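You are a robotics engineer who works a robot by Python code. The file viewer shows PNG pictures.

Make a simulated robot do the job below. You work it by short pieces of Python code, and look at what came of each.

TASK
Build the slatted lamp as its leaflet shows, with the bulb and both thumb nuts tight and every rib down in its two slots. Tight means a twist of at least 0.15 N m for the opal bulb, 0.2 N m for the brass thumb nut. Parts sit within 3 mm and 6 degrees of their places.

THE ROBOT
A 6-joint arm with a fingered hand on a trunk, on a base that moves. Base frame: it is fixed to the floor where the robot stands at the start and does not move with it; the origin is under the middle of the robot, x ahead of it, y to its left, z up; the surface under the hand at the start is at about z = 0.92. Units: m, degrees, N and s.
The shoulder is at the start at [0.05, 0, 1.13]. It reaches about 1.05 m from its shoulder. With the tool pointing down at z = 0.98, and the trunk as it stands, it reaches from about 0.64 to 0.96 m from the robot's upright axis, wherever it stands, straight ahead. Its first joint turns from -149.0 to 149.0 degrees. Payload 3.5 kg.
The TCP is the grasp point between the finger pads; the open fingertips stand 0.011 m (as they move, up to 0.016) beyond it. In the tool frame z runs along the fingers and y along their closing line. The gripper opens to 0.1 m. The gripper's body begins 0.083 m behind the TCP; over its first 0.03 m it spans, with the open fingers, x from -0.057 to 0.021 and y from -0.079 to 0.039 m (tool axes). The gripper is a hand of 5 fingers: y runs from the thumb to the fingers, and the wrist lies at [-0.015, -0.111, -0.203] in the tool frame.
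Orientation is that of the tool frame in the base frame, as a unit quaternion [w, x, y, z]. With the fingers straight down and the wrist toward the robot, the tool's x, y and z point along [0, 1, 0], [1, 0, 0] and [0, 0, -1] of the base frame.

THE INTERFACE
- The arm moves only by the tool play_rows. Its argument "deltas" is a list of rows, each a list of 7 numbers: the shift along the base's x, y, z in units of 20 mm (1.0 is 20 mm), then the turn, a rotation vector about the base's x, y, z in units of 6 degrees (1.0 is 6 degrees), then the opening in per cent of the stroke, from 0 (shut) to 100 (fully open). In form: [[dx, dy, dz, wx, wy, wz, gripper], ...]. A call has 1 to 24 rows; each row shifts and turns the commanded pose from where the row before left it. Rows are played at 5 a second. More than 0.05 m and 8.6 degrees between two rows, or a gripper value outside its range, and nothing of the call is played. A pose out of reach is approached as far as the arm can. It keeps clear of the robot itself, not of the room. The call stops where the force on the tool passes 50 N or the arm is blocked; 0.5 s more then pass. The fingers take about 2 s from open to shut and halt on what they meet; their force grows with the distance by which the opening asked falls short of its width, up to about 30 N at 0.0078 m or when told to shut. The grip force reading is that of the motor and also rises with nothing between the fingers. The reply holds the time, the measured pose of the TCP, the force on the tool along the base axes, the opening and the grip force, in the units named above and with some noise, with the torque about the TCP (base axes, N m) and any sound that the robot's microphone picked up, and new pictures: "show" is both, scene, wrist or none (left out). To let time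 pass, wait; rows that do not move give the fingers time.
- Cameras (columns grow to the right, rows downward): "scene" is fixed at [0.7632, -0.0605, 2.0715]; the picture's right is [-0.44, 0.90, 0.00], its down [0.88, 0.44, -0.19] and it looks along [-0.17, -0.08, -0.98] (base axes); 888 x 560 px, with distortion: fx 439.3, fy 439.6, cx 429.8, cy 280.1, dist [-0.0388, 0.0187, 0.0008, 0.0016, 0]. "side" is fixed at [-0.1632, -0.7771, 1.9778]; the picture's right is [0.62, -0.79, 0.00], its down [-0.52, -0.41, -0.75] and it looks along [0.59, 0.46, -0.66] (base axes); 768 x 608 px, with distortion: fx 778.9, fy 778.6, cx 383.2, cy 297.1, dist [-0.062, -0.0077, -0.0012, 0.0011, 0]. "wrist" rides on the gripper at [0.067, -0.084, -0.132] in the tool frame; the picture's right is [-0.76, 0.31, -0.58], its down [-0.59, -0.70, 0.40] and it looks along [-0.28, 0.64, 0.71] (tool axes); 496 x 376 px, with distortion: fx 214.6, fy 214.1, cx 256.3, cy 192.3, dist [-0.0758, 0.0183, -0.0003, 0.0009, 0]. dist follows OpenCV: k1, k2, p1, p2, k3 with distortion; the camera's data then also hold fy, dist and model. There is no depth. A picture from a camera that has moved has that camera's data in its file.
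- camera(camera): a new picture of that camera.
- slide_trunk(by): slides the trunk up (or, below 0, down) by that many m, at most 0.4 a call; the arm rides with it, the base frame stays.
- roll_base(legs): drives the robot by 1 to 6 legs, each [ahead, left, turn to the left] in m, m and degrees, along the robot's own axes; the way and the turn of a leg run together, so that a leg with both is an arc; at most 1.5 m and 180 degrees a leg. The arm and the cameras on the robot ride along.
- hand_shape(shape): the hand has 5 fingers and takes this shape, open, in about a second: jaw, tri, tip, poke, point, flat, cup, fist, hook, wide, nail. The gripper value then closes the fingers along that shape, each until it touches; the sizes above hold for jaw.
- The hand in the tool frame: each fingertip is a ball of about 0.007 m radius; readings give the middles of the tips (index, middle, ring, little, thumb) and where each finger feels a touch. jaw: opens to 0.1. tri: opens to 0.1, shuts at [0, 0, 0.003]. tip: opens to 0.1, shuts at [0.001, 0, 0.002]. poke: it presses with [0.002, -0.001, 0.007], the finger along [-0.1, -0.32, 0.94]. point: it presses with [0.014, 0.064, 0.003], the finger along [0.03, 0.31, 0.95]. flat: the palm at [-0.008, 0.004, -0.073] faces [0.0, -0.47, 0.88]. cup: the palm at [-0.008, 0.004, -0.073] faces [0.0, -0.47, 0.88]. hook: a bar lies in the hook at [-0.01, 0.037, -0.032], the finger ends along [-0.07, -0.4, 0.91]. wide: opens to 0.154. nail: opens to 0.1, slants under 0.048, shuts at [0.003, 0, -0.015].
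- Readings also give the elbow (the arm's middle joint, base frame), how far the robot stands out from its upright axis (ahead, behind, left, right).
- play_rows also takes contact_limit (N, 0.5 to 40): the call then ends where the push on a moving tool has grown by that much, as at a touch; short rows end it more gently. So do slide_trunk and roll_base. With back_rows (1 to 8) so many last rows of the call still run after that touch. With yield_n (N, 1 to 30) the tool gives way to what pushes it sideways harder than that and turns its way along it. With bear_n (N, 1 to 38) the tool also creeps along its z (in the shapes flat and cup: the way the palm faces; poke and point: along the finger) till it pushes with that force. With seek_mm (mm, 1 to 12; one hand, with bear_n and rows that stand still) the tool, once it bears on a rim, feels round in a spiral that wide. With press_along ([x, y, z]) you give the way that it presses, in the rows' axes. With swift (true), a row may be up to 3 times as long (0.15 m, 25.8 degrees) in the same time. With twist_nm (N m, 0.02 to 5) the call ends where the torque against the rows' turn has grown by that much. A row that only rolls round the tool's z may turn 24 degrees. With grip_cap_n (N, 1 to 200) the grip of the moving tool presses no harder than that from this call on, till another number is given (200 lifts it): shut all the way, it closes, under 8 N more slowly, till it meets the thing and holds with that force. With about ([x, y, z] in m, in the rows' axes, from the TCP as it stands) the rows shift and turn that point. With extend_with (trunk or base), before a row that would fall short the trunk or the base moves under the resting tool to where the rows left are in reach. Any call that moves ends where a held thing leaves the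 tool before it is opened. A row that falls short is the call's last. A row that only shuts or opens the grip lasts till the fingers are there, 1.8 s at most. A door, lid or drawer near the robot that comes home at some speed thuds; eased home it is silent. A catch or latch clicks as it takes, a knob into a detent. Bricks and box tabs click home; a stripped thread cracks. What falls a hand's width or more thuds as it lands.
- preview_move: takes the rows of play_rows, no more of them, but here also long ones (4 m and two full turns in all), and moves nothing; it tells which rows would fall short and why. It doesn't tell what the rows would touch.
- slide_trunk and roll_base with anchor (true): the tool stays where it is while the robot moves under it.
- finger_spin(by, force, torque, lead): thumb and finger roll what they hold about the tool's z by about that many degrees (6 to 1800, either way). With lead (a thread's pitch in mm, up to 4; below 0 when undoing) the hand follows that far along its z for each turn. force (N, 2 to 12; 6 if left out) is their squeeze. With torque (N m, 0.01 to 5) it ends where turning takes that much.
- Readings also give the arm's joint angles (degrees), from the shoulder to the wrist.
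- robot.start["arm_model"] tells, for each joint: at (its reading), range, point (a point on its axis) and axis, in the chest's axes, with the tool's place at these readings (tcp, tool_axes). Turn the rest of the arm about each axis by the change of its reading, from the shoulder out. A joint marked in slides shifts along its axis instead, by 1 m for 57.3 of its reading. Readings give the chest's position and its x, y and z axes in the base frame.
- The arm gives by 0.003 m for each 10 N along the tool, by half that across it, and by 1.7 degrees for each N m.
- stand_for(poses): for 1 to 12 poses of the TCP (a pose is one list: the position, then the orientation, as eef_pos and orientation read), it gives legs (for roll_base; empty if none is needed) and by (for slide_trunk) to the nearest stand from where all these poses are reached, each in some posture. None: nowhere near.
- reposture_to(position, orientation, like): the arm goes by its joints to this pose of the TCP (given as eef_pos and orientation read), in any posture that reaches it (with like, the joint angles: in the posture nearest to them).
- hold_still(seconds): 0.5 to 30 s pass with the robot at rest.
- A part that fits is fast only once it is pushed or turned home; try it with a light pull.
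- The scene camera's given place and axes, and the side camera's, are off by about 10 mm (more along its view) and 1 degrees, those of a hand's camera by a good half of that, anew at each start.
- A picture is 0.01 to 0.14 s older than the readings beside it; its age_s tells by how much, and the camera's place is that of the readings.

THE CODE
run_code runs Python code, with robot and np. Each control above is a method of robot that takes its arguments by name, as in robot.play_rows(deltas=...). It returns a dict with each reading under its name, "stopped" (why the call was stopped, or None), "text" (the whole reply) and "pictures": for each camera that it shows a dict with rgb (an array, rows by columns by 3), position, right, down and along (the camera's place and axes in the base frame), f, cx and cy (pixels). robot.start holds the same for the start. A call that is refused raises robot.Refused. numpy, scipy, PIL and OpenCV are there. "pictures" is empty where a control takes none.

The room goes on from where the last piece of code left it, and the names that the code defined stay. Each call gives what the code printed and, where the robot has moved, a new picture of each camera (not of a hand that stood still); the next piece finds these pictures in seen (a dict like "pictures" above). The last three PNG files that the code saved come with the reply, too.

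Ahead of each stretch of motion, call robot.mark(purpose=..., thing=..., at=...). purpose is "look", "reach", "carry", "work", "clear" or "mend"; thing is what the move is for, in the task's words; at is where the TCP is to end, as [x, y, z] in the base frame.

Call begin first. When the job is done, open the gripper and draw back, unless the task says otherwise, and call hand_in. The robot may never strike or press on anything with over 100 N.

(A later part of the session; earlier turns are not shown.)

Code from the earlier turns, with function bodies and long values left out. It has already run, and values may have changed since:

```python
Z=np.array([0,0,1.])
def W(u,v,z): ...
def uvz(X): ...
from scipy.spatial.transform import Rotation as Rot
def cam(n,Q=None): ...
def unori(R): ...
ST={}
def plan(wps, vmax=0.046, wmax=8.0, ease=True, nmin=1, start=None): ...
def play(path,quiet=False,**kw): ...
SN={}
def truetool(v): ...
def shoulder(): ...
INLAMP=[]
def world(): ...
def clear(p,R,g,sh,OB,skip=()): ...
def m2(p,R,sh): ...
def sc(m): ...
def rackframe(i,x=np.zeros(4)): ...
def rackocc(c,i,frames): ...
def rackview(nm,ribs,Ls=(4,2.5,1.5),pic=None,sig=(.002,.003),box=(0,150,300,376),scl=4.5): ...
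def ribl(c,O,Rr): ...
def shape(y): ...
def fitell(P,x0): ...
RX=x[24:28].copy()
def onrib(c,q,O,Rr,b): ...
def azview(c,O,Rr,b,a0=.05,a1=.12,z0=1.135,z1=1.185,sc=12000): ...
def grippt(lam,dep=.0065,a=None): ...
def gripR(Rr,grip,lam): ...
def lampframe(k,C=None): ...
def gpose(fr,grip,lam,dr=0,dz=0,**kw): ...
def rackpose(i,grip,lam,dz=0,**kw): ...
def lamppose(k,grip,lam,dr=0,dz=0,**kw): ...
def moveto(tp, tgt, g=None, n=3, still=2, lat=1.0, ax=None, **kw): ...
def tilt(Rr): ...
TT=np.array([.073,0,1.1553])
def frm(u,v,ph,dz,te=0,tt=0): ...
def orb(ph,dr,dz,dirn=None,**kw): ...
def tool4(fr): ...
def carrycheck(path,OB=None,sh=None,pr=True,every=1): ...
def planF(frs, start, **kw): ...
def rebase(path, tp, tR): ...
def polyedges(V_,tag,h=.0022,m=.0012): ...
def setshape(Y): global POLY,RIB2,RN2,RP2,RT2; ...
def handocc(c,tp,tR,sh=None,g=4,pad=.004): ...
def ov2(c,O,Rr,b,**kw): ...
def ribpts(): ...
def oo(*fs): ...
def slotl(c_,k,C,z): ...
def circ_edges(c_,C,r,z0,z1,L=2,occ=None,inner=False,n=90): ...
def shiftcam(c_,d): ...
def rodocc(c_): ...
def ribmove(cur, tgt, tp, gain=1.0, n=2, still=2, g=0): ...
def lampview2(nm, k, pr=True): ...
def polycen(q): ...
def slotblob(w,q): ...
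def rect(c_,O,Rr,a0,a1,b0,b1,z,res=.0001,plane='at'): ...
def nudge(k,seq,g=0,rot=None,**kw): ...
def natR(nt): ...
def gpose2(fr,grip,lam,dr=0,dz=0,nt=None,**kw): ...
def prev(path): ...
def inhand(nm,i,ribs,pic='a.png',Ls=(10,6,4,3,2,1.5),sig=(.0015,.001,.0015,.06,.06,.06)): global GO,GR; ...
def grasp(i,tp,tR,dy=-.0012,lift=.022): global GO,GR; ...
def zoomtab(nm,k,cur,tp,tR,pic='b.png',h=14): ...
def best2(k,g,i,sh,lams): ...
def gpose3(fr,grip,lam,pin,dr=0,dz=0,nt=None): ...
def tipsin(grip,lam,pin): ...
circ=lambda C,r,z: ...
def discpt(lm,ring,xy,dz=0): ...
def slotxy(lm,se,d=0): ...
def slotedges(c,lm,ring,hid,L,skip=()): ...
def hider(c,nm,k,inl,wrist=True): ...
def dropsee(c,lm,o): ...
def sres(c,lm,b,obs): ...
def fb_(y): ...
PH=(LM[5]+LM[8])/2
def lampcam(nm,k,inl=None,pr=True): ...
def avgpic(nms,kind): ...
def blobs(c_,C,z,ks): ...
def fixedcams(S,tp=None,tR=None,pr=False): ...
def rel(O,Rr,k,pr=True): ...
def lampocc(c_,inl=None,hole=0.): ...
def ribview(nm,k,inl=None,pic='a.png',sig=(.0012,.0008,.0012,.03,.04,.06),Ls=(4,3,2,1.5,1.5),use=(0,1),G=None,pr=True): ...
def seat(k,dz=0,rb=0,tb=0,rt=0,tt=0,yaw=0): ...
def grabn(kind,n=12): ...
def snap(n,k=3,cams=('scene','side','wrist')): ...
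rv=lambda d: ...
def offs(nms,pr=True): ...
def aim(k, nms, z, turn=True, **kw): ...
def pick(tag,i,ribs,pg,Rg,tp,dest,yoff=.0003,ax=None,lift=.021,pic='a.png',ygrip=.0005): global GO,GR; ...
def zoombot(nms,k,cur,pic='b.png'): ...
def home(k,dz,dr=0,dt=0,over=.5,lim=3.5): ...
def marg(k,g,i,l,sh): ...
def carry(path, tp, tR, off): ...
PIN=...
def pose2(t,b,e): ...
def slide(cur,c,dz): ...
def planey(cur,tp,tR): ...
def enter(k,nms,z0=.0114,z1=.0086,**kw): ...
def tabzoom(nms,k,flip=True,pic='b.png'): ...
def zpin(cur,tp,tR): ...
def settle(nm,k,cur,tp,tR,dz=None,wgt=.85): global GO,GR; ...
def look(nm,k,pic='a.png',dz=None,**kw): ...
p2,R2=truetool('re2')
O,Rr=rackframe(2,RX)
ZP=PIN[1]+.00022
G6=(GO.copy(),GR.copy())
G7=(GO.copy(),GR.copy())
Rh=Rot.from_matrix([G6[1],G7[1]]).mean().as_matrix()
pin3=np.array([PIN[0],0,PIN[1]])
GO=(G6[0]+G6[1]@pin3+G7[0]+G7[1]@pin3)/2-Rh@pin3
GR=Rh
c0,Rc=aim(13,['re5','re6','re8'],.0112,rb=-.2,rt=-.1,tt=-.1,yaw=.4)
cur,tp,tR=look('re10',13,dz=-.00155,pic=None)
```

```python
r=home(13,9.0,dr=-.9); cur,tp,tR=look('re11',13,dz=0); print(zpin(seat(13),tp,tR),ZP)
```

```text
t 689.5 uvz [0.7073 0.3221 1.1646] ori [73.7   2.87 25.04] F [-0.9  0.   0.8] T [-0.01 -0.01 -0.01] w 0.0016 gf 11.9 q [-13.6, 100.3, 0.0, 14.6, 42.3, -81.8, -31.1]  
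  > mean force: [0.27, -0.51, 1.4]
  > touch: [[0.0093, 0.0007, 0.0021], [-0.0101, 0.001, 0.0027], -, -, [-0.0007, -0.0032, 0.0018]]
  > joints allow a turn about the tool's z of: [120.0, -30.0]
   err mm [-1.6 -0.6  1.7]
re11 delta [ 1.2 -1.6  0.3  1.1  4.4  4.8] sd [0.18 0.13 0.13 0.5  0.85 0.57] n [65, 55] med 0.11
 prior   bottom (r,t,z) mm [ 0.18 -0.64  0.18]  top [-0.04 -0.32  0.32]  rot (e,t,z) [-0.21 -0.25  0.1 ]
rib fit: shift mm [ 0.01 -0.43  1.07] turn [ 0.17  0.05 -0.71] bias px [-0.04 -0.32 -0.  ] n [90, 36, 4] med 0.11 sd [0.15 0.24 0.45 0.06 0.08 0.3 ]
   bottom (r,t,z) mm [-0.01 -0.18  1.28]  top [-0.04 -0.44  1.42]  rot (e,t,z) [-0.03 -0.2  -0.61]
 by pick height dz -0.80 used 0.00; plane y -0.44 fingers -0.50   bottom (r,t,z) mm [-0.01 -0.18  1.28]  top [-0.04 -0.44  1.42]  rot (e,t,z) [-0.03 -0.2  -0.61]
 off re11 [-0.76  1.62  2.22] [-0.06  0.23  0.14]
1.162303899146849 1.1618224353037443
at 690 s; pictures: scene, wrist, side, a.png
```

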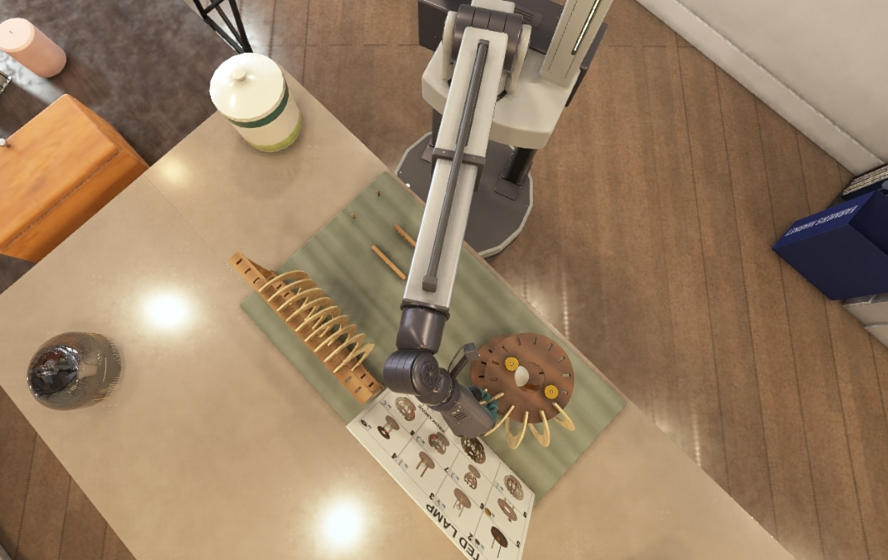

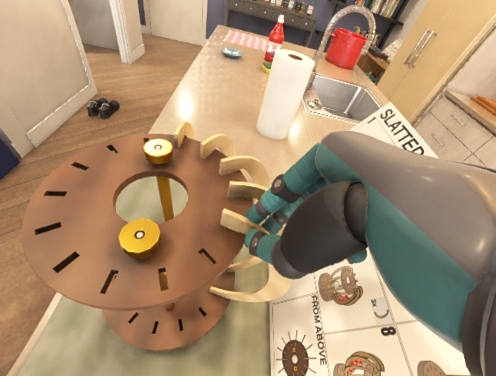

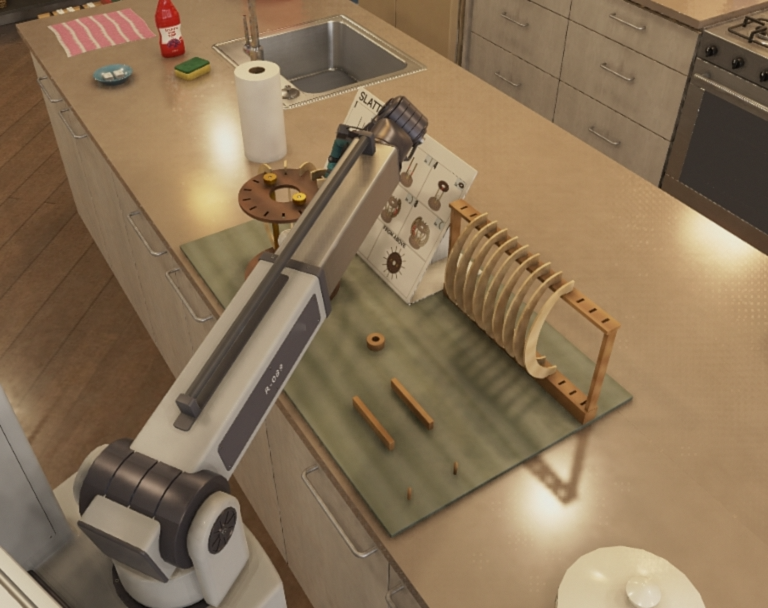

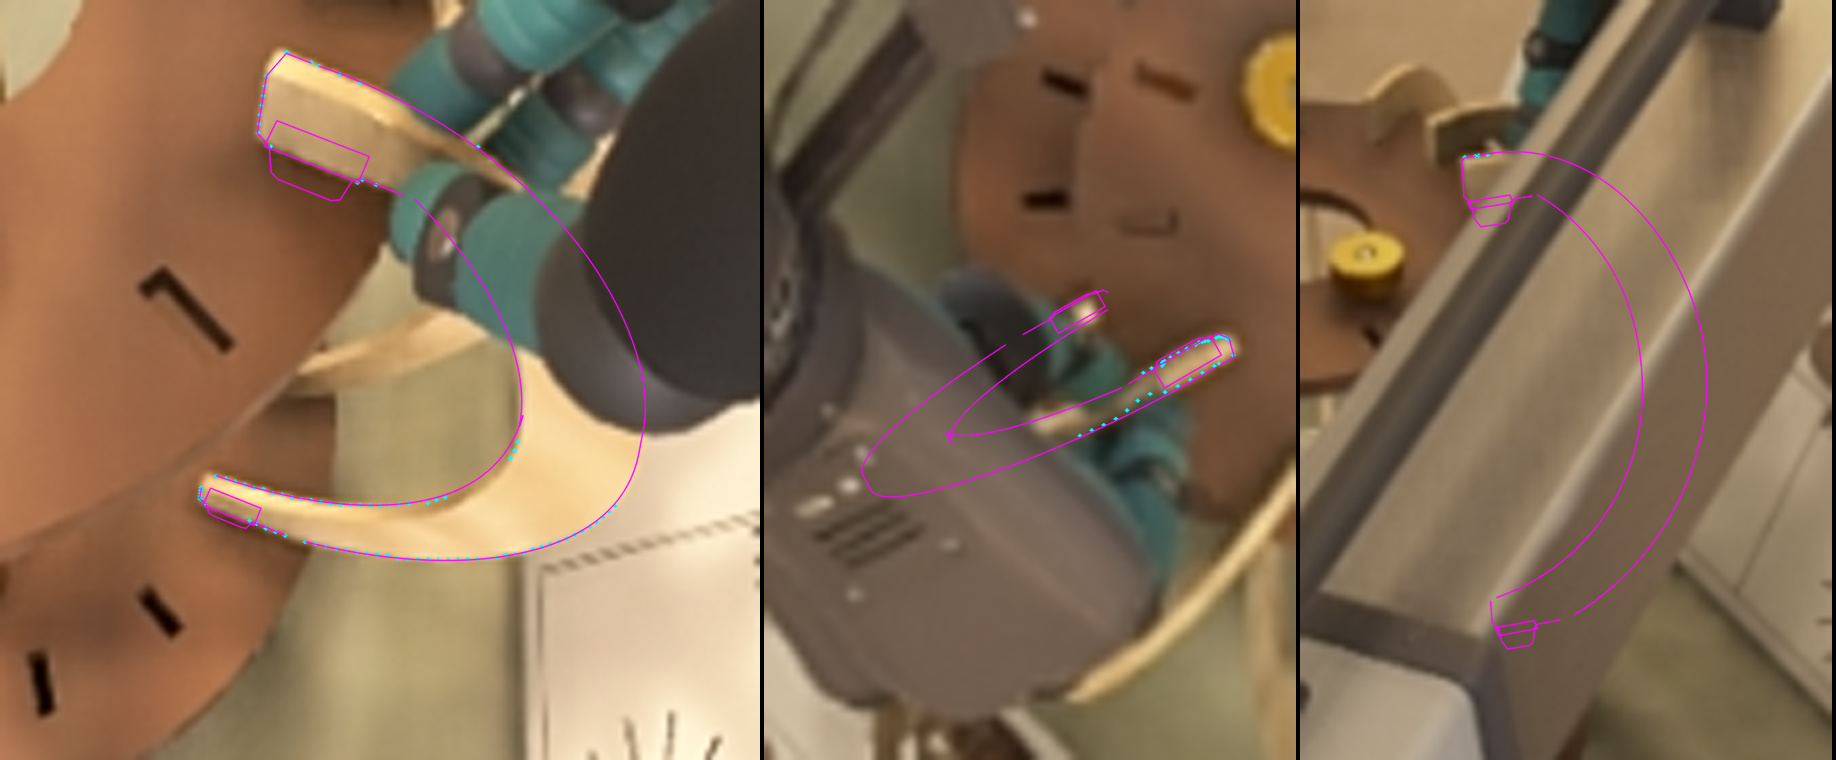

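```python
import inspect
print(uvz(ST['cp']),unori(ST['cR']),ST['g'])
```

```text
[0.7089 0.3227 1.1629] [73.9263  2.9044 24.6678] 0
at 690 s; pictures: none, as the robot has not moved
```

```python
src=inspect.getsource(plan); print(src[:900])
INLAMP.append(13)
OB=world(); sh=shoulder()
lam=26; PIN_next=grippt(lam); pg,Rg=gpose2(rackframe(3,RX),'B',lam); ph_=pg-Rg[:,2]*.028
print(uvz(pg),np.round(unori(Rg),1),uvz(ph_),m2(pg,Rg,sh))
c0,R=ST['cp'].copy(),ST['cR'].copy()
print(uvz(R[:,2]),uvz(R[:,1]))
```

```text
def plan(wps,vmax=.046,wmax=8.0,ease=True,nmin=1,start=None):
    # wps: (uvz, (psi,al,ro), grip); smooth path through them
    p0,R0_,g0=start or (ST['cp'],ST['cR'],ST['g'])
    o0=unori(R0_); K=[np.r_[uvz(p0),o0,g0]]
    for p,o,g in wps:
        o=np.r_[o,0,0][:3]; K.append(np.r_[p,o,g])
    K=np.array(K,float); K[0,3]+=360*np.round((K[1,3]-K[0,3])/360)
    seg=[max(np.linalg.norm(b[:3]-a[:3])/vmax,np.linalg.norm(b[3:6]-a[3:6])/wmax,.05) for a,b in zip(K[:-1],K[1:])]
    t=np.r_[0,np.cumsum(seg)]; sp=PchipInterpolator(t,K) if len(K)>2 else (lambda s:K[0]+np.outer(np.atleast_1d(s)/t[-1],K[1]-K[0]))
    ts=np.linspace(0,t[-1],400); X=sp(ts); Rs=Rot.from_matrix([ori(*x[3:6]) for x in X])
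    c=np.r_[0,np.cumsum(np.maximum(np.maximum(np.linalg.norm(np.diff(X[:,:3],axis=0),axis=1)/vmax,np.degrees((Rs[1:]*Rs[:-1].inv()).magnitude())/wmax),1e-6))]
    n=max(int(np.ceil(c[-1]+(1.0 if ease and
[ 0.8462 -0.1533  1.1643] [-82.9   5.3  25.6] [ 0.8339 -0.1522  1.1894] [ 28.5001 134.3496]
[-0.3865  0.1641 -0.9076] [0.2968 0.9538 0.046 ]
at 690 s; pictures: none, as the robot has not moved
```

```python
def backpath(c0,R,mids,ph_,Rg,up=.028,g1=14,g2=10.5,wmax=8.3):
    p1=c0-R[:,2]*up*.6+Z*up*.45
    return plan([(uvz(p1),unori(R),g1)]+mids+[(uvz(ph_),unori(Rg),g2)],wmax=wmax,start=(c0,R,g1))
def chk(path,OB=None,every=1):
    OB=OB or world(); sh=shoulder()
    for j,(p,R,g) in enumerate(path):
        if j%every==0 or j==len(path)-1: print(j,uvz(p).round(3),np.round(unori(R)),m2(p,R,sh).round(0),[(round(a*1e3),k,o) for a,k,o in clear(p,R,g,sh,OB)[:2]])
pb=backpath(c0+Z*.0008,R,[((.735,.24,1.205),(45,5,22),13),((.785,.05,1.212),(-15,6,22),11),((.82,-.11,1.203),(-66,6,25),10.5)],ph_,Rg)
chk(pb); print(len(pb)); prev(pb)
```

```text
0 [0.715 0.32  1.19 ] [74.  3. 25.] [31. 68.] [(15, 'index', 'lampribs'), (15, 'thumb', 'lampribs')]
1 [0.724 0.297 1.2  ] [67.  4. 24.] [34. 91.] [(30, 'index', 'lampribs'), (39, 'thumb', 'lampribs')]
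2 [0.728 0.277 1.202] [59.  4. 23.] [ 34. 120.] [(43, 'index', 'lampribs'), (56, 'thumb', 'lamp')]
3 [0.731 0.256 1.204] [51.  5. 22.] [ 33. 147.] [(61, 'index', 'lampribs'), (68, 'thumb', 'lamp')]
4 [0.737 0.234 1.205] [43.  5. 22.] [ 32. 160.] [(82, 'index', 'lampribs'), (84, 'thumb', 'lamp')]
5 [0.743 0.209 1.207] [35.  5. 22.] [ 32. 140.] [(93, 'curled', 'rackframe'), (103, 'thumb', 'lamp')]
6 [0.75  0.184 1.208] [27.  5. 22.] [ 31. 121.] [(92, 'curled', 'rackframe'), (98, 'curled', 'ribs')]
7 [0.757 0.158 1.21 ] [19.  6. 22.] [ 30. 106.] [(83, 'curled', 'ribs'), (92, 'curled', 'rackframe')]
8 [0.764 0.132 1.211] [10.  6. 22.] [30. 93.] [(78, 'curled', 'ribs'), (86, 'index', 'rackframe')]
9 [0.771 0.106 1.211] [ 2.  6. 22.] [30. 83.] [(71, 'index', 'ribs'), (75, 'curled', 'ribs')]
10 [0.778 0.079 1.212] [-6.  6. 22.] [29. 76.] [(59, 'index', 'ribs'), (75, 'thumb', 'ribs')]
11 [0.784 0.053 1.212] [-14.   6.  22.] [29. 72.] [(55, 'index', 'ribs'), (70, 'thumb', 'ribs')]
12 [0.79  0.027 1.212] [-22.   6.  22.] [29. 70.] [(52, 'index', 'ribs'), (65, 'thumb', 'ribs')]
13 [0.796 0.    1.211] [-30.   6.  23.] [29. 69.] [(49, 'index', 'ribs'), (59, 'thumb', 'ribs')]
14 [ 0.801 -0.026  1.21 ] [-39.   6.  23.] [30. 71.] [(45, 'index', 'ribs'), (54, 'thumb', 'ribs')]
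15 [ 0.806 -0.052  1.208] [-47.   6.  24.] [30. 75.] [(42, 'index', 'ribs'), (49, 'thumb', 'ribs')]
16 [ 0.812 -0.078  1.206] [-55.   6.  24.] [30. 82.] [(38, 'index', 'ribs'), (43, 'thumb', 'ribs')]
17 [ 0.818 -0.102  1.204] [-63.   6.  25.] [31. 92.] [(35, 'index', 'ribs'), (37, 'thumb', 'ribs')]
18 [ 0.824 -0.124  1.2  ] [-71.   6.  25.] [ 32. 106.] [(29, 'index', 'ribs'), (31, 'thumb', 'ribs')]
19 [ 0.831 -0.144  1.193] [-80.   6.  25.] [ 28. 122.] [(19, 'index', 'ribs'), (19, 'thumb', 'ribs')]
20 [ 0.834 -0.152  1.189] [-83.   5.  26.] [ 26. 129.] [(17, 'index', 'ribs'), (17, 'thumb', 'ribs')]
21
every row is in reach
fingertips at the last pose, as now bent (base frame): [[0.744, -0.422, 1.192], [0.729, -0.419, 1.183], [0.7, -0.382, 1.228], [0.689, -0.381, 1.23], [0.74, -0.407, 1.187]]
at 690 s; pictures: scene, wrist, side
```

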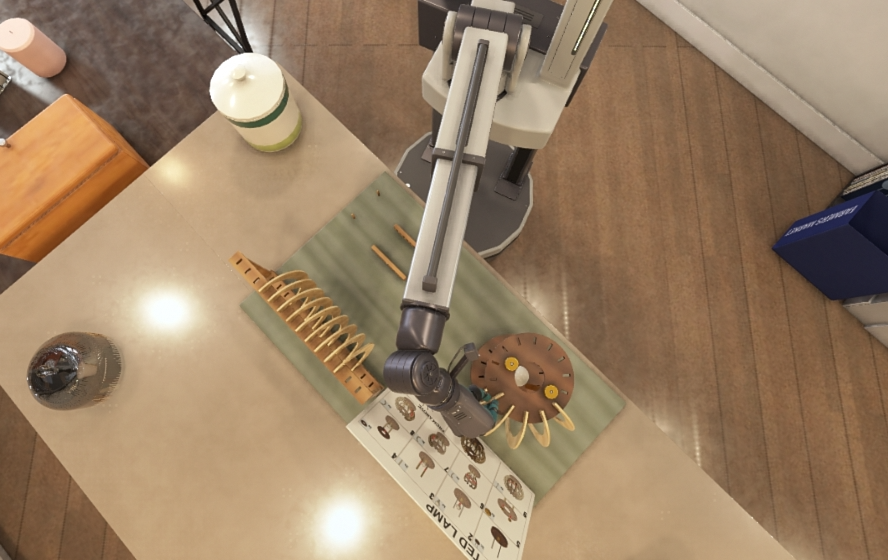

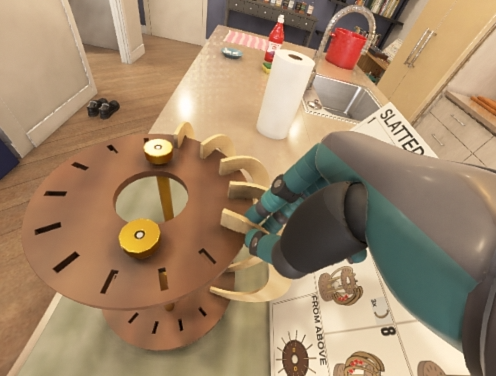

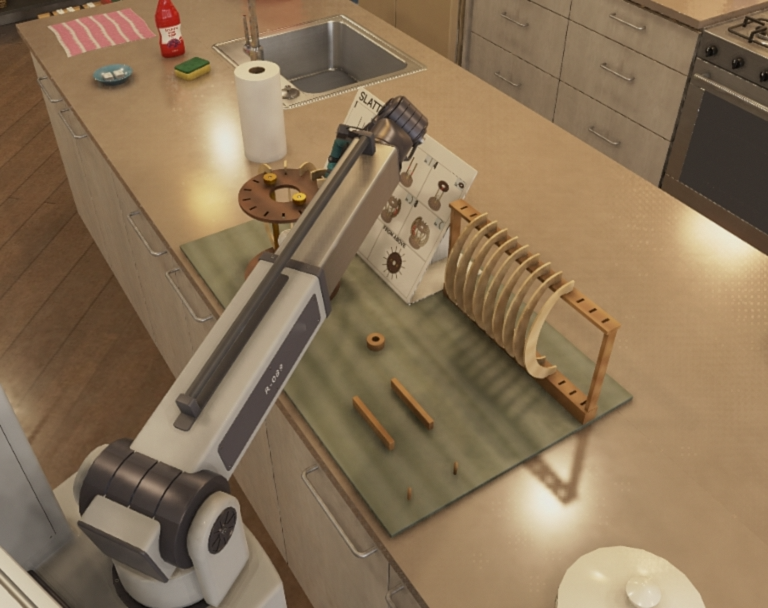

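```python
robot.mark(purpose='clear',thing='rib',at=[float(a) for a in pb[0][0]])
r=play([(c0+Z*.0008,R,0),(c0+Z*.0008,R,14),(c0+Z*.0008+(pb[0][0]-c0)*.4,R,14),pb[0]])
if not r['stopped']:
    robot.mark(purpose='reach',thing='rib',at=[float(a) for a in pg])
    r=play(pb[1:]+[pb[-1]]*2)
    PIN=PIN_next
    snap('rf1'); rackview('rf1',[3,4,5,6],Ls=(6,4,2.5,1.5),pic='a.png'); tp,tR=truetool('rf1'); print((Rg.T@(pg-tp)*1e3).round(1),np.degrees(Rot.from_matrix(Rg.T@tR).as_rotvec()).round(1))
```

```text
t 691.6 uvz [0.7137 0.3193 1.1899] ori [73.74  2.95 24.8 ] F [ 0.5 -0.7 -0.2] T [-0.   -0.05 -0.02] w 0.0142 gf 0.1 q [-13.1, 102.2, 0.0, 15.1, 42.2, -83.6, -30.1]  
  > joints allow a turn about the tool's z of: [110.0, -30.0]
   err mm [-0.9 -1.2 -0.2]
t 696.7 uvz [ 0.8329 -0.152   1.1899] ori [-82.72   5.48  25.67] F [-0.1 -0.4 -0.1] T [ 0.    0.02 -0.01] w 0.0105 gf 0.1 q [1.7, 104.2, 0.0, 7.4, -46.1, -88.6, 104.9]  
  > mean force: [0.02, -0.14, -0.12]
  > joints allow a turn about the tool's z of: [60.0, -240.0]
   err mm [-1.1  0.2  0.5]
rf1 delta [ 0.6  0.5 -1.1 -1.8 -0.1  0.3] n 423 med |res| 0.11
[ 1.1  1.3 28.7] [-0.1  0.2 -0.1]
at 697 s; pictures: scene, wrist, side, a.png
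```

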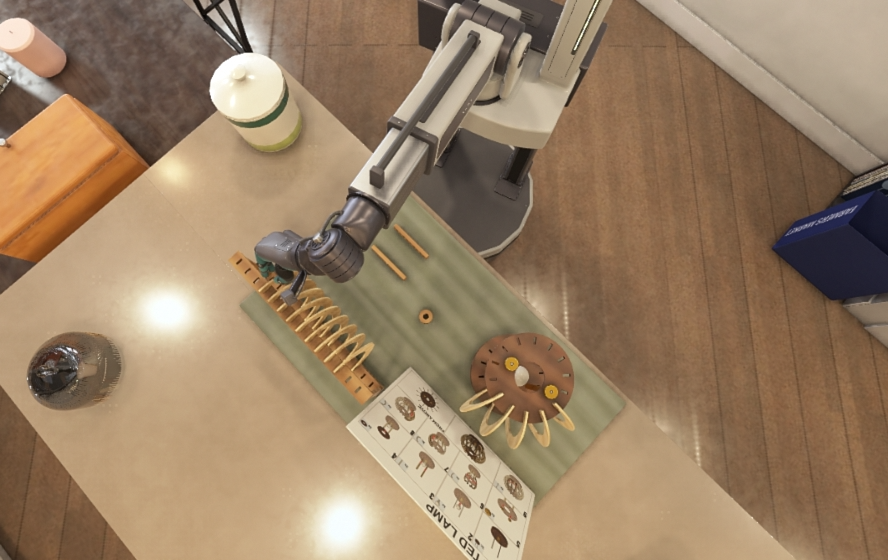

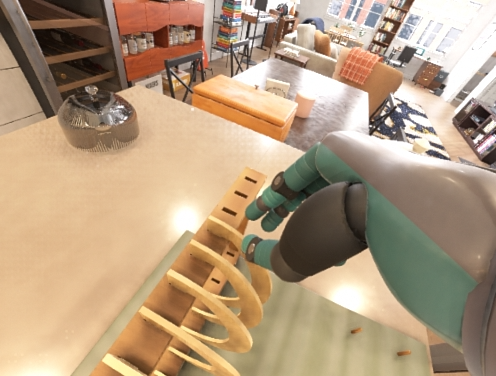

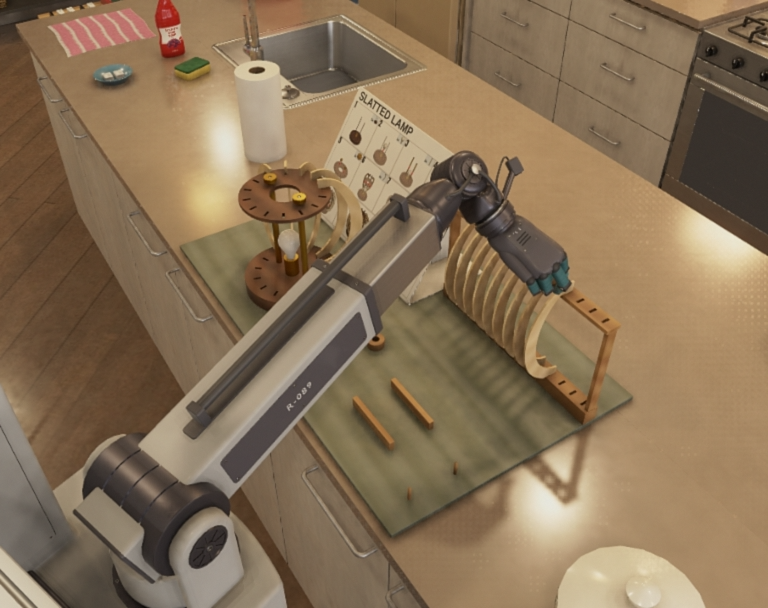

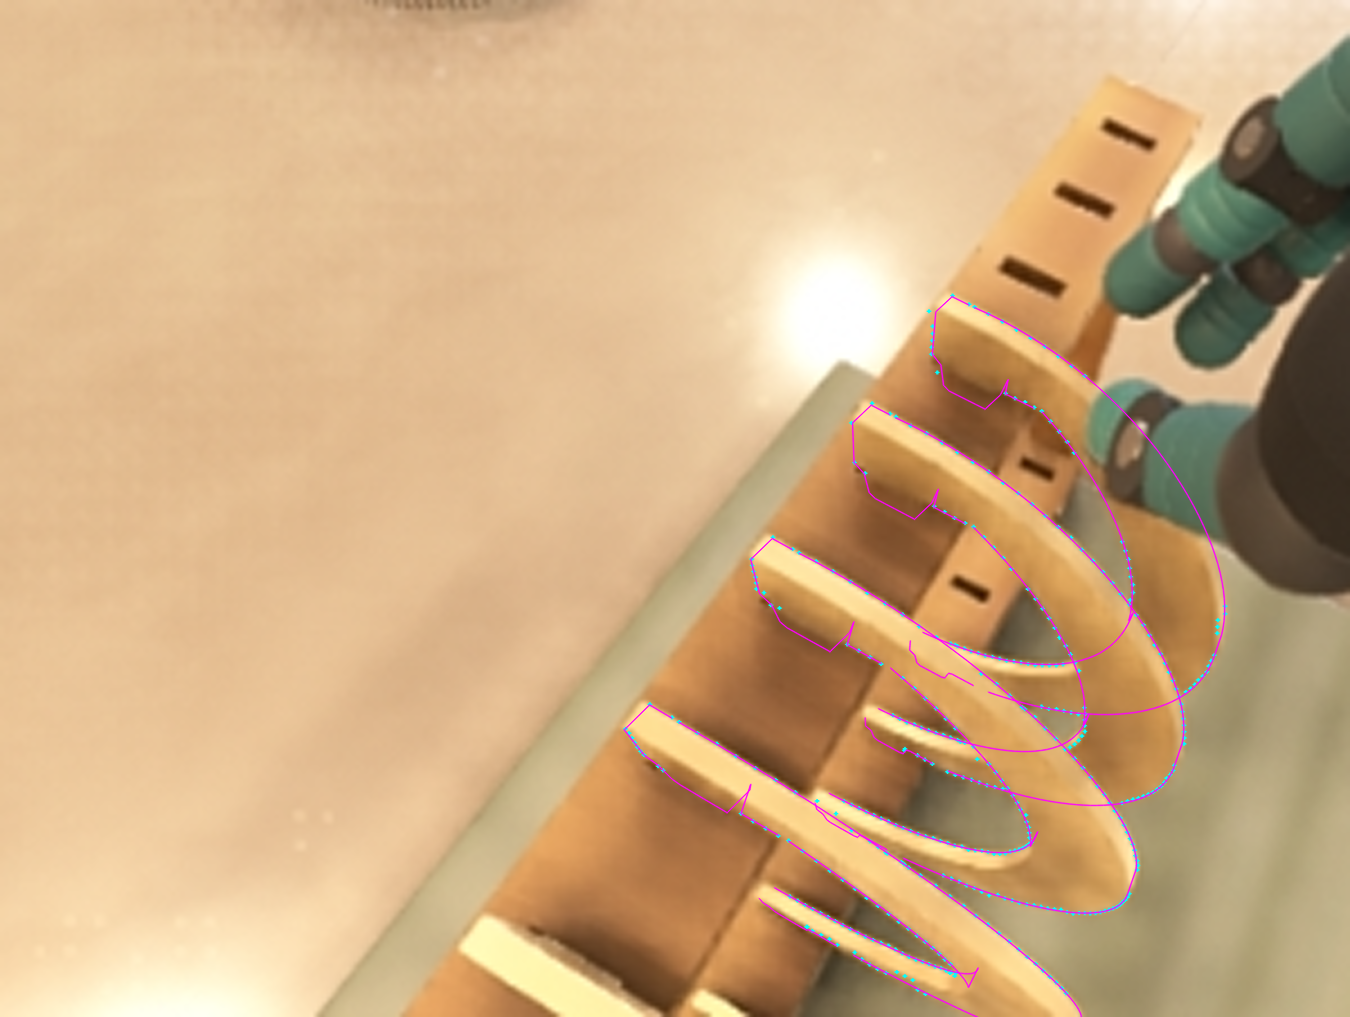

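```python
k=12
O_,R_=seat(k); dest=O_+R_@[PIN[0],0,PIN[1]]
res=pick('rf',3,[3,4,5,6],pg,Rg,tp,dest)
if res: cur,tp,tR=res; ZP=zpin(cur,tp,tR); print(ZP)
```

```text
t 697.8 uvz [ 0.8461 -0.1529  1.163 ] ori [-82.72   5.48  25.67] F [-1.1  0.1  0.1] T [-0.02 -0.03 -0.01] w 0.0105 gf 0.0 q [2.3, 101.6, 0.0, 7.8, -46.0, -86.3, 106.4]  
  > mean force: [0.19, 0.18, -0.09]
  > joints allow a turn about the tool's z of: [70.0, -260.0]
   err mm [-1.5  1.9 -1.3]
rf2 delta [ 0.2  1.2 -0.7 -1.8 -0.8 -1. ] n 343 med |res| 0.16
left to go (tool xyz) mm [ 0.3  0.2 -0.8]
t 699.5 uvz [ 0.8459 -0.1544  1.1643] ori [-82.97   5.41  25.81] F [ 0.7 -1.4  0.6] T [ 0.03 -0.01 -0.04] w 0.0 gf 11.9 q [2.3, 101.7, 0.0, 7.8, -46.0, -86.4, 106.3]  
  > mean force: [0.32, -0.57, 0.26]
  > touch: [[0.0092, 0.0024, 0.0018], [-0.0076, 0.0012, 0.0031], -, -, [0.0003, -0.002, 0.0032]]
  > joints allow a turn about the tool's z of: [70.0, -250.0]
   err mm [-1.6 -0.  -0.8]
t 700.6 uvz [ 0.8461 -0.1533  1.186 ] ori [-82.88   5.32  25.8 ] F [ 0.2  0.8 -0.4] T [-0.01  0.01 -0.01] w 0.0 gf 11.9 q [2.3, 103.7, 0.0, 8.0, -45.9, -87.8, 104.8]  
  > mean force: [-0.01, -0.07, -0.72]
  > touch: [[0.0088, 0.002, 0.0014], [-0.0092, 0.0025, 0.0028], -, -, [0.0003, -0.0021, 0.0034]]
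  > joints allow a turn about the tool's z of: [60.0, -240.0]
   err mm [-1.4  1.1 -0.1]
[[0.0092, 0.0057, 0.0016], [-0.0091, 0.0066, 0.0028], [-0.0228, -0.0197, -0.0549], [-0.0318, -0.0165, -0.0629], [0.0006, -0.0085, 0.0032]]
rf3 delta [ 1.5  0.7 -1.5 -1.3 -0.1 -0.7] n 313 med |res| 0.16
rib fit: shift mm [-0.02 -0.21 -0.31] turn [-0.64  1.29  9.7 ] bias px [-0.18] n [45] med 0.37 sd [0.24 0.47 0.67 0.23 0.32 0.69]
normal [0.026 0.993 0.119] pin in tool [-0.1  0.3  3.3] top tab [ 0.8679 -0.15    1.1791] bottom [ 0.872  -0.1474  0.9853]
1.16187409637351
at 701 s; pictures: scene, wrist, side, a.png
```

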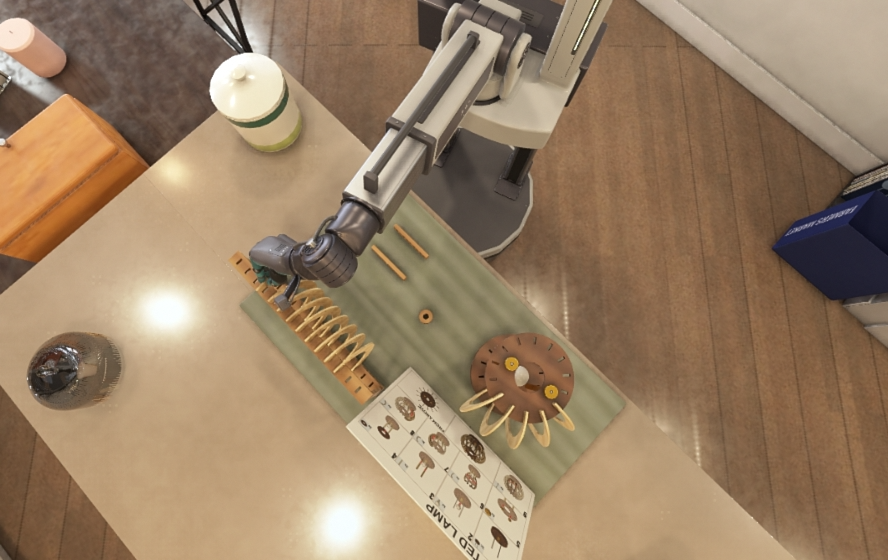

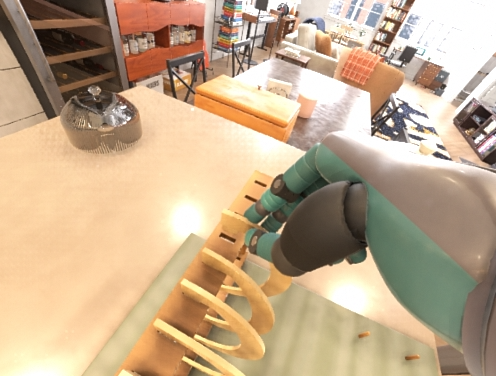

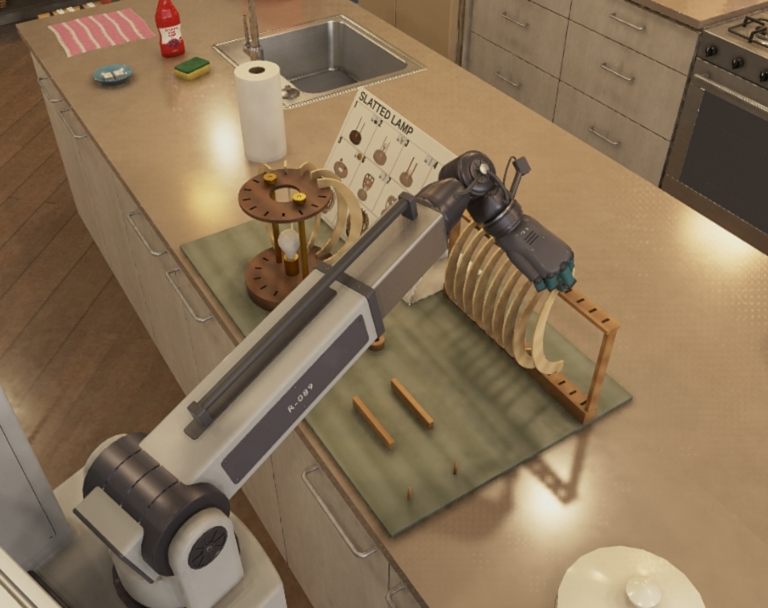

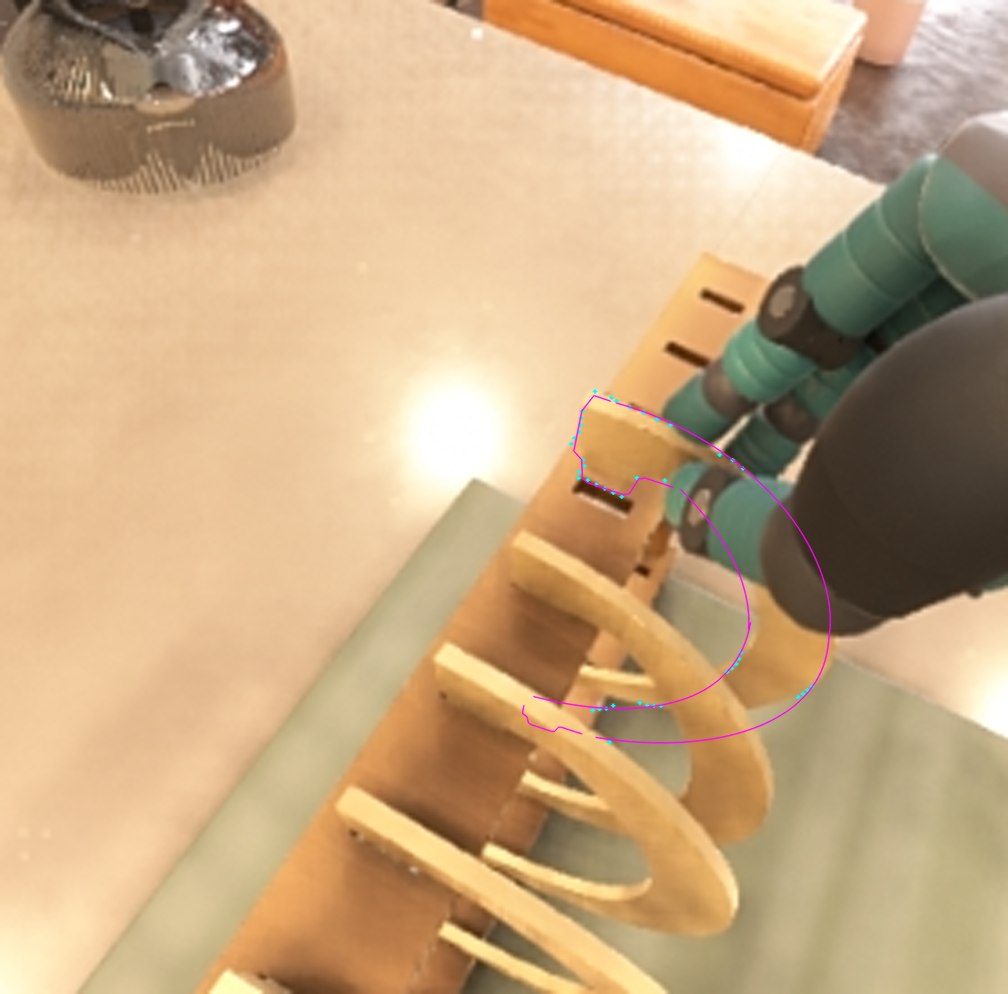

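```python
phi=PH+k*360/14; v0=uvz(cur[0]+cur[1]@TT)[1]; print(phi,v0,PIN)
frs=[frm(.83,v0,191,.024),frm(.787,v0+.004,198,.029),frm(.765,-.055,232,.036),frm(.725,.10,275,.03),frm(.69,.22,303,.027),orb(phi-7,.028,.024,phi-4),orb(phi-1.5,.009,.021,phi-1),orb(phi,.002,.018),seat(k,.0135)]
path=planF(frs,cur,wmax=8.2); print(len(path)); print(carrycheck(path,pr=True))
```

```text
317.84434869725123 -0.1500276845076922 [0.0939 1.1616]
20
[ 0.827 -0.153  1.188] [-82.   6.  25.] [ 26. 123.] [(12, 'rib', 'rackframe'), (19, 'rib', 'ribs'), (22, 'thumb', 'ribs')]
[ 0.789 -0.154  1.19 ] [-79.   6.  24.] [27. 81.] [(18, 'rib', 'ribs'), (25, 'rib', 'slats'), (46, 'thumb', 'ribs')]
[ 0.763 -0.151  1.194] [-71.   6.  24.] [31. 43.] [(16, 'rib', 'ribs'), (29, 'rib', 'slats'), (68, 'thumb', 'ribs')]
[ 0.757 -0.138  1.197] [-64.   6.  24.] [30. 26.] [(16, 'rib', 'ribs'), (32, 'rib', 'slats'), (71, 'index', 'ribs')]
[ 0.755 -0.119  1.199] [-56.   6.  24.] [29. 16.] [(20, 'rib', 'ribs'), (34, 'rib', 'slats'), (71, 'index', 'ribs')]
[ 0.753 -0.096  1.2  ] [-48.   6.  24.] [29. 10.] [(23, 'rib', 'ribs'), (35, 'rib', 'slats'), (72, 'index', 'ribs')]
[ 0.751 -0.073  1.201] [-40.   6.  24.] [29.  6.] [(28, 'rib', 'ribs'), (35, 'rib', 'slats'), (74, 'index', 'ribs')]
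[ 0.747 -0.05   1.2  ] [-32.   6.  24.] [29.  2.] [(35, 'rib', 'slats'), (36, 'rib', 'ribs'), (76, 'index', 'ribs')]
[ 0.743 -0.025  1.199] [-25.   6.  24.] [29.  2.] [(34, 'rib', 'slats'), (43, 'rib', 'ribs'), (78, 'index', 'ribs')]
[0.739 0.002 1.198] [-17.   6.  24.] [29.  4.] [(33, 'rib', 'slats'), (51, 'rib', 'ribs'), (81, 'index', 'ribs')]
[0.734 0.031 1.197] [-9.  6. 24.] [29. 10.] [(31, 'rib', 'slats'), (58, 'rib', 'ribs'), (83, 'index', 'ribs')]
[0.729 0.061 1.195] [-1.  6. 24.] [30. 18.] [(30, 'rib', 'slats'), (59, 'rib', 'ribs'), (86, 'index', 'ribs')]
[0.724 0.092 1.194] [ 7.  6. 24.] [30. 30.] [(29, 'rib', 'slats'), (58, 'rib', 'ribs'), (90, 'curled', 'ribs')]
[0.716 0.124 1.193] [15.  6. 24.] [31. 43.] [(28, 'rib', 'slats'), (58, 'rib', 'ribs'), (93, 'curled', 'ribs')]
[0.708 0.159 1.193] [22.  6. 24.] [32. 61.] [(28, 'rib', 'slats'), (70, 'rib', 'ribs'), (99, 'curled', 'ribs')]
[0.702 0.195 1.192] [30.  6. 24.] [32. 83.] [(27, 'rib', 'slats'), (55, 'rib', 'lamp'), (87, 'thumb', 'lamp')]
[0.7   0.234 1.19 ] [38.  6. 24.] [ 33. 112.] [(25, 'rib', 'lamp'), (25, 'rib', 'slats'), (56, 'thumb', 'lamp')]
[0.695 0.271 1.187] [44.  6. 24.] [ 34. 139.] [(12, 'rib', 'lamp'), (22, 'rib', 'slats'), (29, 'thumb', 'lamp')]
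[0.688 0.286 1.181] [46.  6. 24.] [ 35. 144.] [(6, 'rib', 'lamp'), (16, 'rib', 'slats'), (17, 'thumb', 'lamp')]
[0.687 0.287 1.178] [46.  6. 24.] [ 35. 143.] [(3, 'rib', 'lamp'), (13, 'rib', 'slats'), (14, 'thumb', 'lamp')]
(array([26.3,  1.5]), (0.0025207539579784185, 'rib', 'lamp'), (0.013570167468548604, 'thumb', 'lamp'))
at 701 s; pictures: none, as the robot has not moved
```

```python
frs=[frm(.83,v0,191,.024),frm(.787,v0+.004,198,.029),frm(.771,-.055,234,.036),frm(.735,.10,278,.03),frm(.697,.22,304,.027),orb(phi-7,.028,.024,phi-4),orb(phi-1.5,.009,.021,phi-1),orb(phi,.002,.018),seat(k,.0135)]
path=planF(frs,cur,wmax=8.2); cc=carrycheck(path,pr=False); print(len(path),cc)
if cc[0][1]>5 and cc[1][0]>.002:
    r=carry(path,tp,tR,W(-.5,1.7,1.1)*1e-3)
    if r and not r['stopped']: cur,tp,tR=look('rf4',k,Ls=(7,5,3,2,1.5,1.5))
```

```text
20 (array([26.3,  7.5]), (0.0025207539579784185, 'rib', 'lamp'), (0.013570167468548604, 'thumb', 'lamp'))
t 705.7 uvz [0.6849 0.2854 1.1777] ori [46.09  6.1  24.28] F [ 0.3  0.7 -0.5] T [ 0.   -0.04 -0.03] w 0.0 gf 11.1 q [-14.7, 102.9, 0.0, 8.1, 29.2, -64.0, -6.1]  
  > mean force: [0.09, 0.16, -0.35]
  > touch: [[0.0089, 0.0016, 0.0016], [-0.0085, 0.0017, 0.0023], -, -, [0.0001, -0.0022, 0.0032]]
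  > joints allow a turn about the tool's z of: [110.0, -60.0]
   err mm [-2.9 -0.1  0.6]
rf4 delta [ 0.  -2.5  1.3  0.9 -0.4  5. ] sd [0.2  0.14 0.15 0.49 0.93 0.61] n [62, 53] med 0.11
 prior   bottom (r,t,z) mm [ 0.27 -0.94 13.47]  top [-0.15 -0.54 13.6 ]  rot (e,t,z) [-0.14 -0.34  0.15]
rib fit: shift mm [0.93 0.11 0.23] turn [ 1.56 -0.33  1.3 ] bias px [0.89 0.   0.65] n [49, 31, 19] med 0.29 sd [0.2  0.25 0.44 0.11 0.18 0.5 ]
   bottom (r,t,z) mm [ 2.33  4.4  13.65]  top [ 0.87 -0.48 13.72]  rot (e,t,z) [ 1.42 -0.67  1.45]
 by pick height dz -0.21 used -0.18; plane y 0.50 fingers -0.63   bottom (r,t,z) mm [ 2.33  4.45 13.47]  top [ 0.86 -0.36 13.54]  rot (e,t,z) [ 1.4  -0.67  1.45]
 off rf4 [-0.96  1.53  1.11] [-0.17 -0.01  0.15]
at 706 s; pictures: scene, wrist, side, a.png
```

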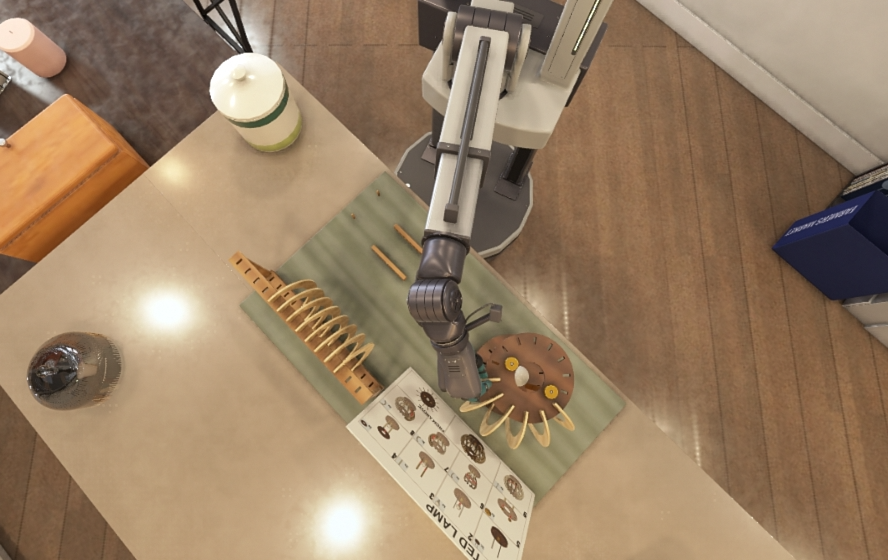

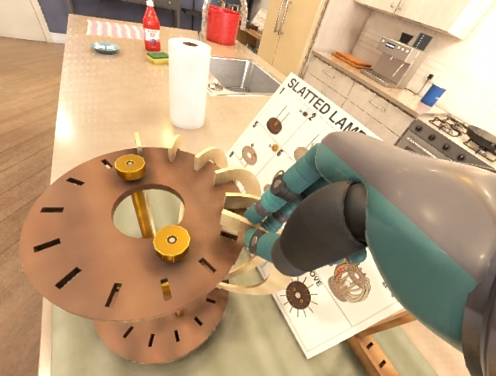

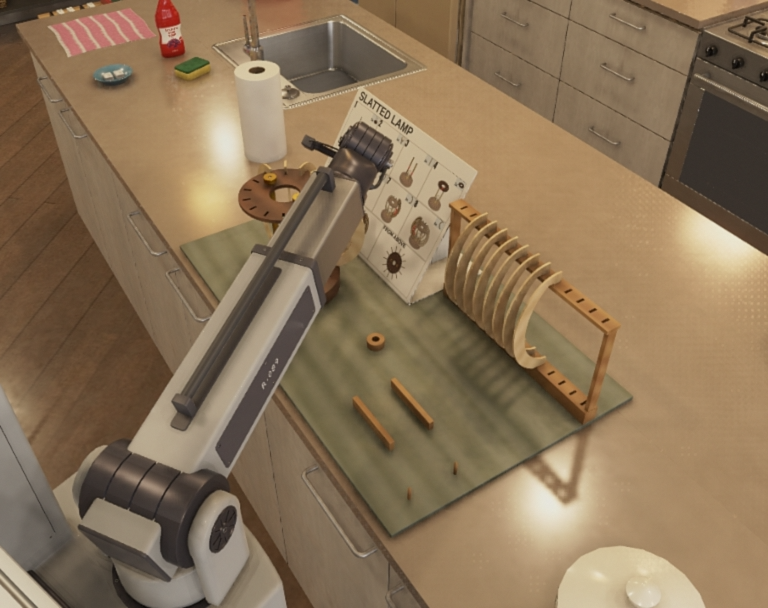

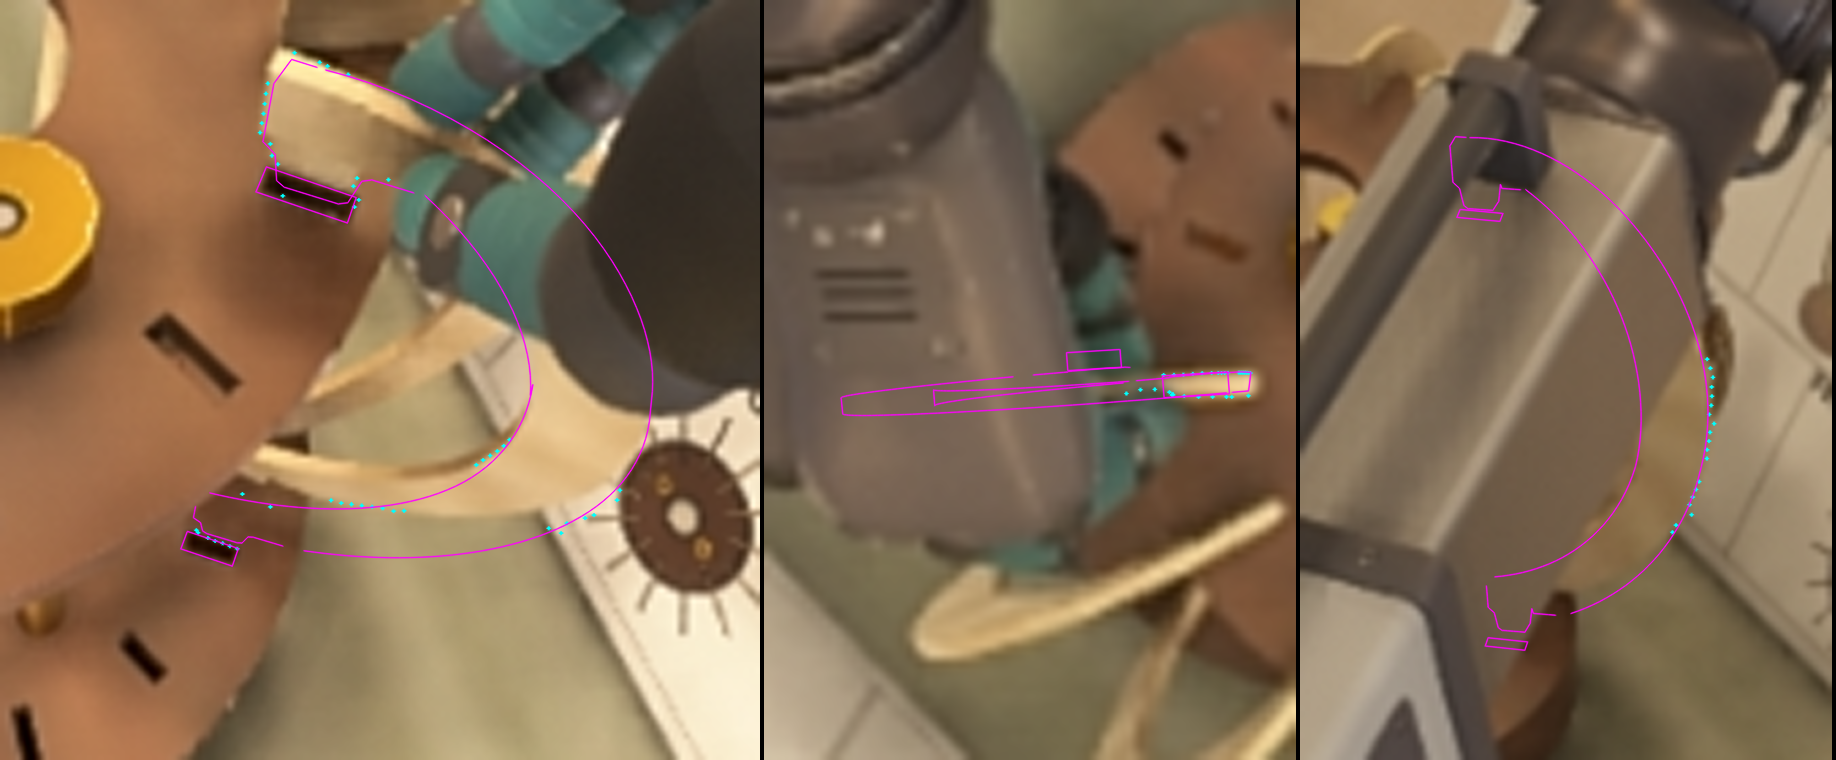

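```python
def refit(nm,k,starts,Ls=(7,5,3,2,1.5,1.5),use=(0,1)):
    tp,tR=truetool(nm); O0,R0=tp+tR@GO,tR@GR; P=O0+R0@[PIN[0],0,PIN[1]]; out=[]
    for s in starts:
        R1=R0@Rot.from_rotvec(np.radians(s)).as_matrix(); O1=P-R1@[PIN[0],0,PIN[1]]; print('start',s)
        c_,_,_=ribview(nm,k,G=(tR.T@(O1-tp),tR.T@R1),Ls=Ls,pic=None,use=use); out.append(c_)
    return out
o=refit('rf4',k,[(2,0,0),(4,0,0),(4,0,-3),(6,0,-3)])
```

```text
start (2, 0, 0)
rf4 delta [-0.  -2.5  1.3  1.1 -0.7  4.8] sd [0.21 0.14 0.15 0.47 0.97 0.61] n [62, 59] med 0.11
 prior   bottom (r,t,z) mm [ 2.17 11.68 13.76]  top [ 0.85  0.13 13.55]  rot (e,t,z) [ 3.39 -0.65  1.44]
rib fit: shift mm [-0.72 -0.58  2.67] turn [ 2.52 -2.27 -2.42] bias px [ 0.1   0.03 -0.67] n [98, 34, 19] med 0.17 sd [0.13 0.21 0.4  0.08 0.13 0.29]
   bottom (r,t,z) mm [ 9.69 21.07 16.62]  top [ 0.74  1.   15.49]  rot (e,t,z) [ 5.96 -2.81 -1.03]
start (4, 0, 0)
rf4 delta [-0.  -2.5  1.3  1.1 -0.7  4.8] sd [0.21 0.14 0.15 0.47 0.97 0.61] n [62, 59] med 0.11
 prior   bottom (r,t,z) mm [ 1.99 18.96 14.32]  top [ 0.84  0.66 13.59]  rot (e,t,z) [ 5.39 -0.62  1.45]
rib fit: shift mm [-0.77 -0.47  2.66] turn [ 0.53 -2.36 -2.37] bias px [ 0.09  0.03 -0.69] n [98, 34, 19] med 0.18 sd [0.13 0.2  0.4  0.08 0.14 0.3 ]
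   bottom (r,t,z) mm [ 9.81 21.11 16.59]  top [ 0.71  1.01 15.44]  rot (e,t,z) [ 5.96 -2.86 -1.03]
start (4, 0, -3)
rf4 delta [-0.  -2.5  1.3  1.1 -0.7  4.8] sd [0.21 0.14 0.15 0.47 0.97 0.61] n [62, 59] med 0.11
 prior   bottom (r,t,z) mm [ 2.37 20.05 14.39]  top [ 0.87  1.76 13.65]  rot (e,t,z) [ 5.41 -0.59 -1.55]
rib fit: shift mm [-0.74 -0.52  2.67] turn [ 0.59 -2.24  0.62] bias px [ 0.09  0.03 -0.68] n [98, 34, 19] med 0.18 sd [0.14 0.2  0.4  0.08 0.13 0.29]
   bottom (r,t,z) mm [ 9.83 21.11 16.6 ]  top [ 0.71  1.01 15.45]  rot (e,t,z) [ 5.96 -2.87 -1.03]
start (6, 0, -3)
rf4 delta [-0.  -2.5  1.3  1.1 -0.7  4.8] sd [0.21 0.14 0.15 0.47 0.97 0.61] n [62, 59] med 0.11
 prior   bottom (r,t,z) mm [ 2.37 27.3  15.22]  top [ 0.87  2.29 13.73]  rot (e,t,z) [ 7.41 -0.56 -1.54]
rib fit: shift mm [-0.8  -1.17  1.85] turn [-1.39 -0.4  -1.14] bias px [-0.08 -0.08  0.66] n [93, 34, 16] med 0.15 sd [0.12 0.16 0.38 0.07 0.1  0.21]
   bottom (r,t,z) mm [ 2.81 21.27 16.22]  top [ 0.13  0.97 15.27]  rot (e,t,z) [ 6.02 -0.87 -2.72]
at 706 s; pictures: none, as the robot has not moved
```

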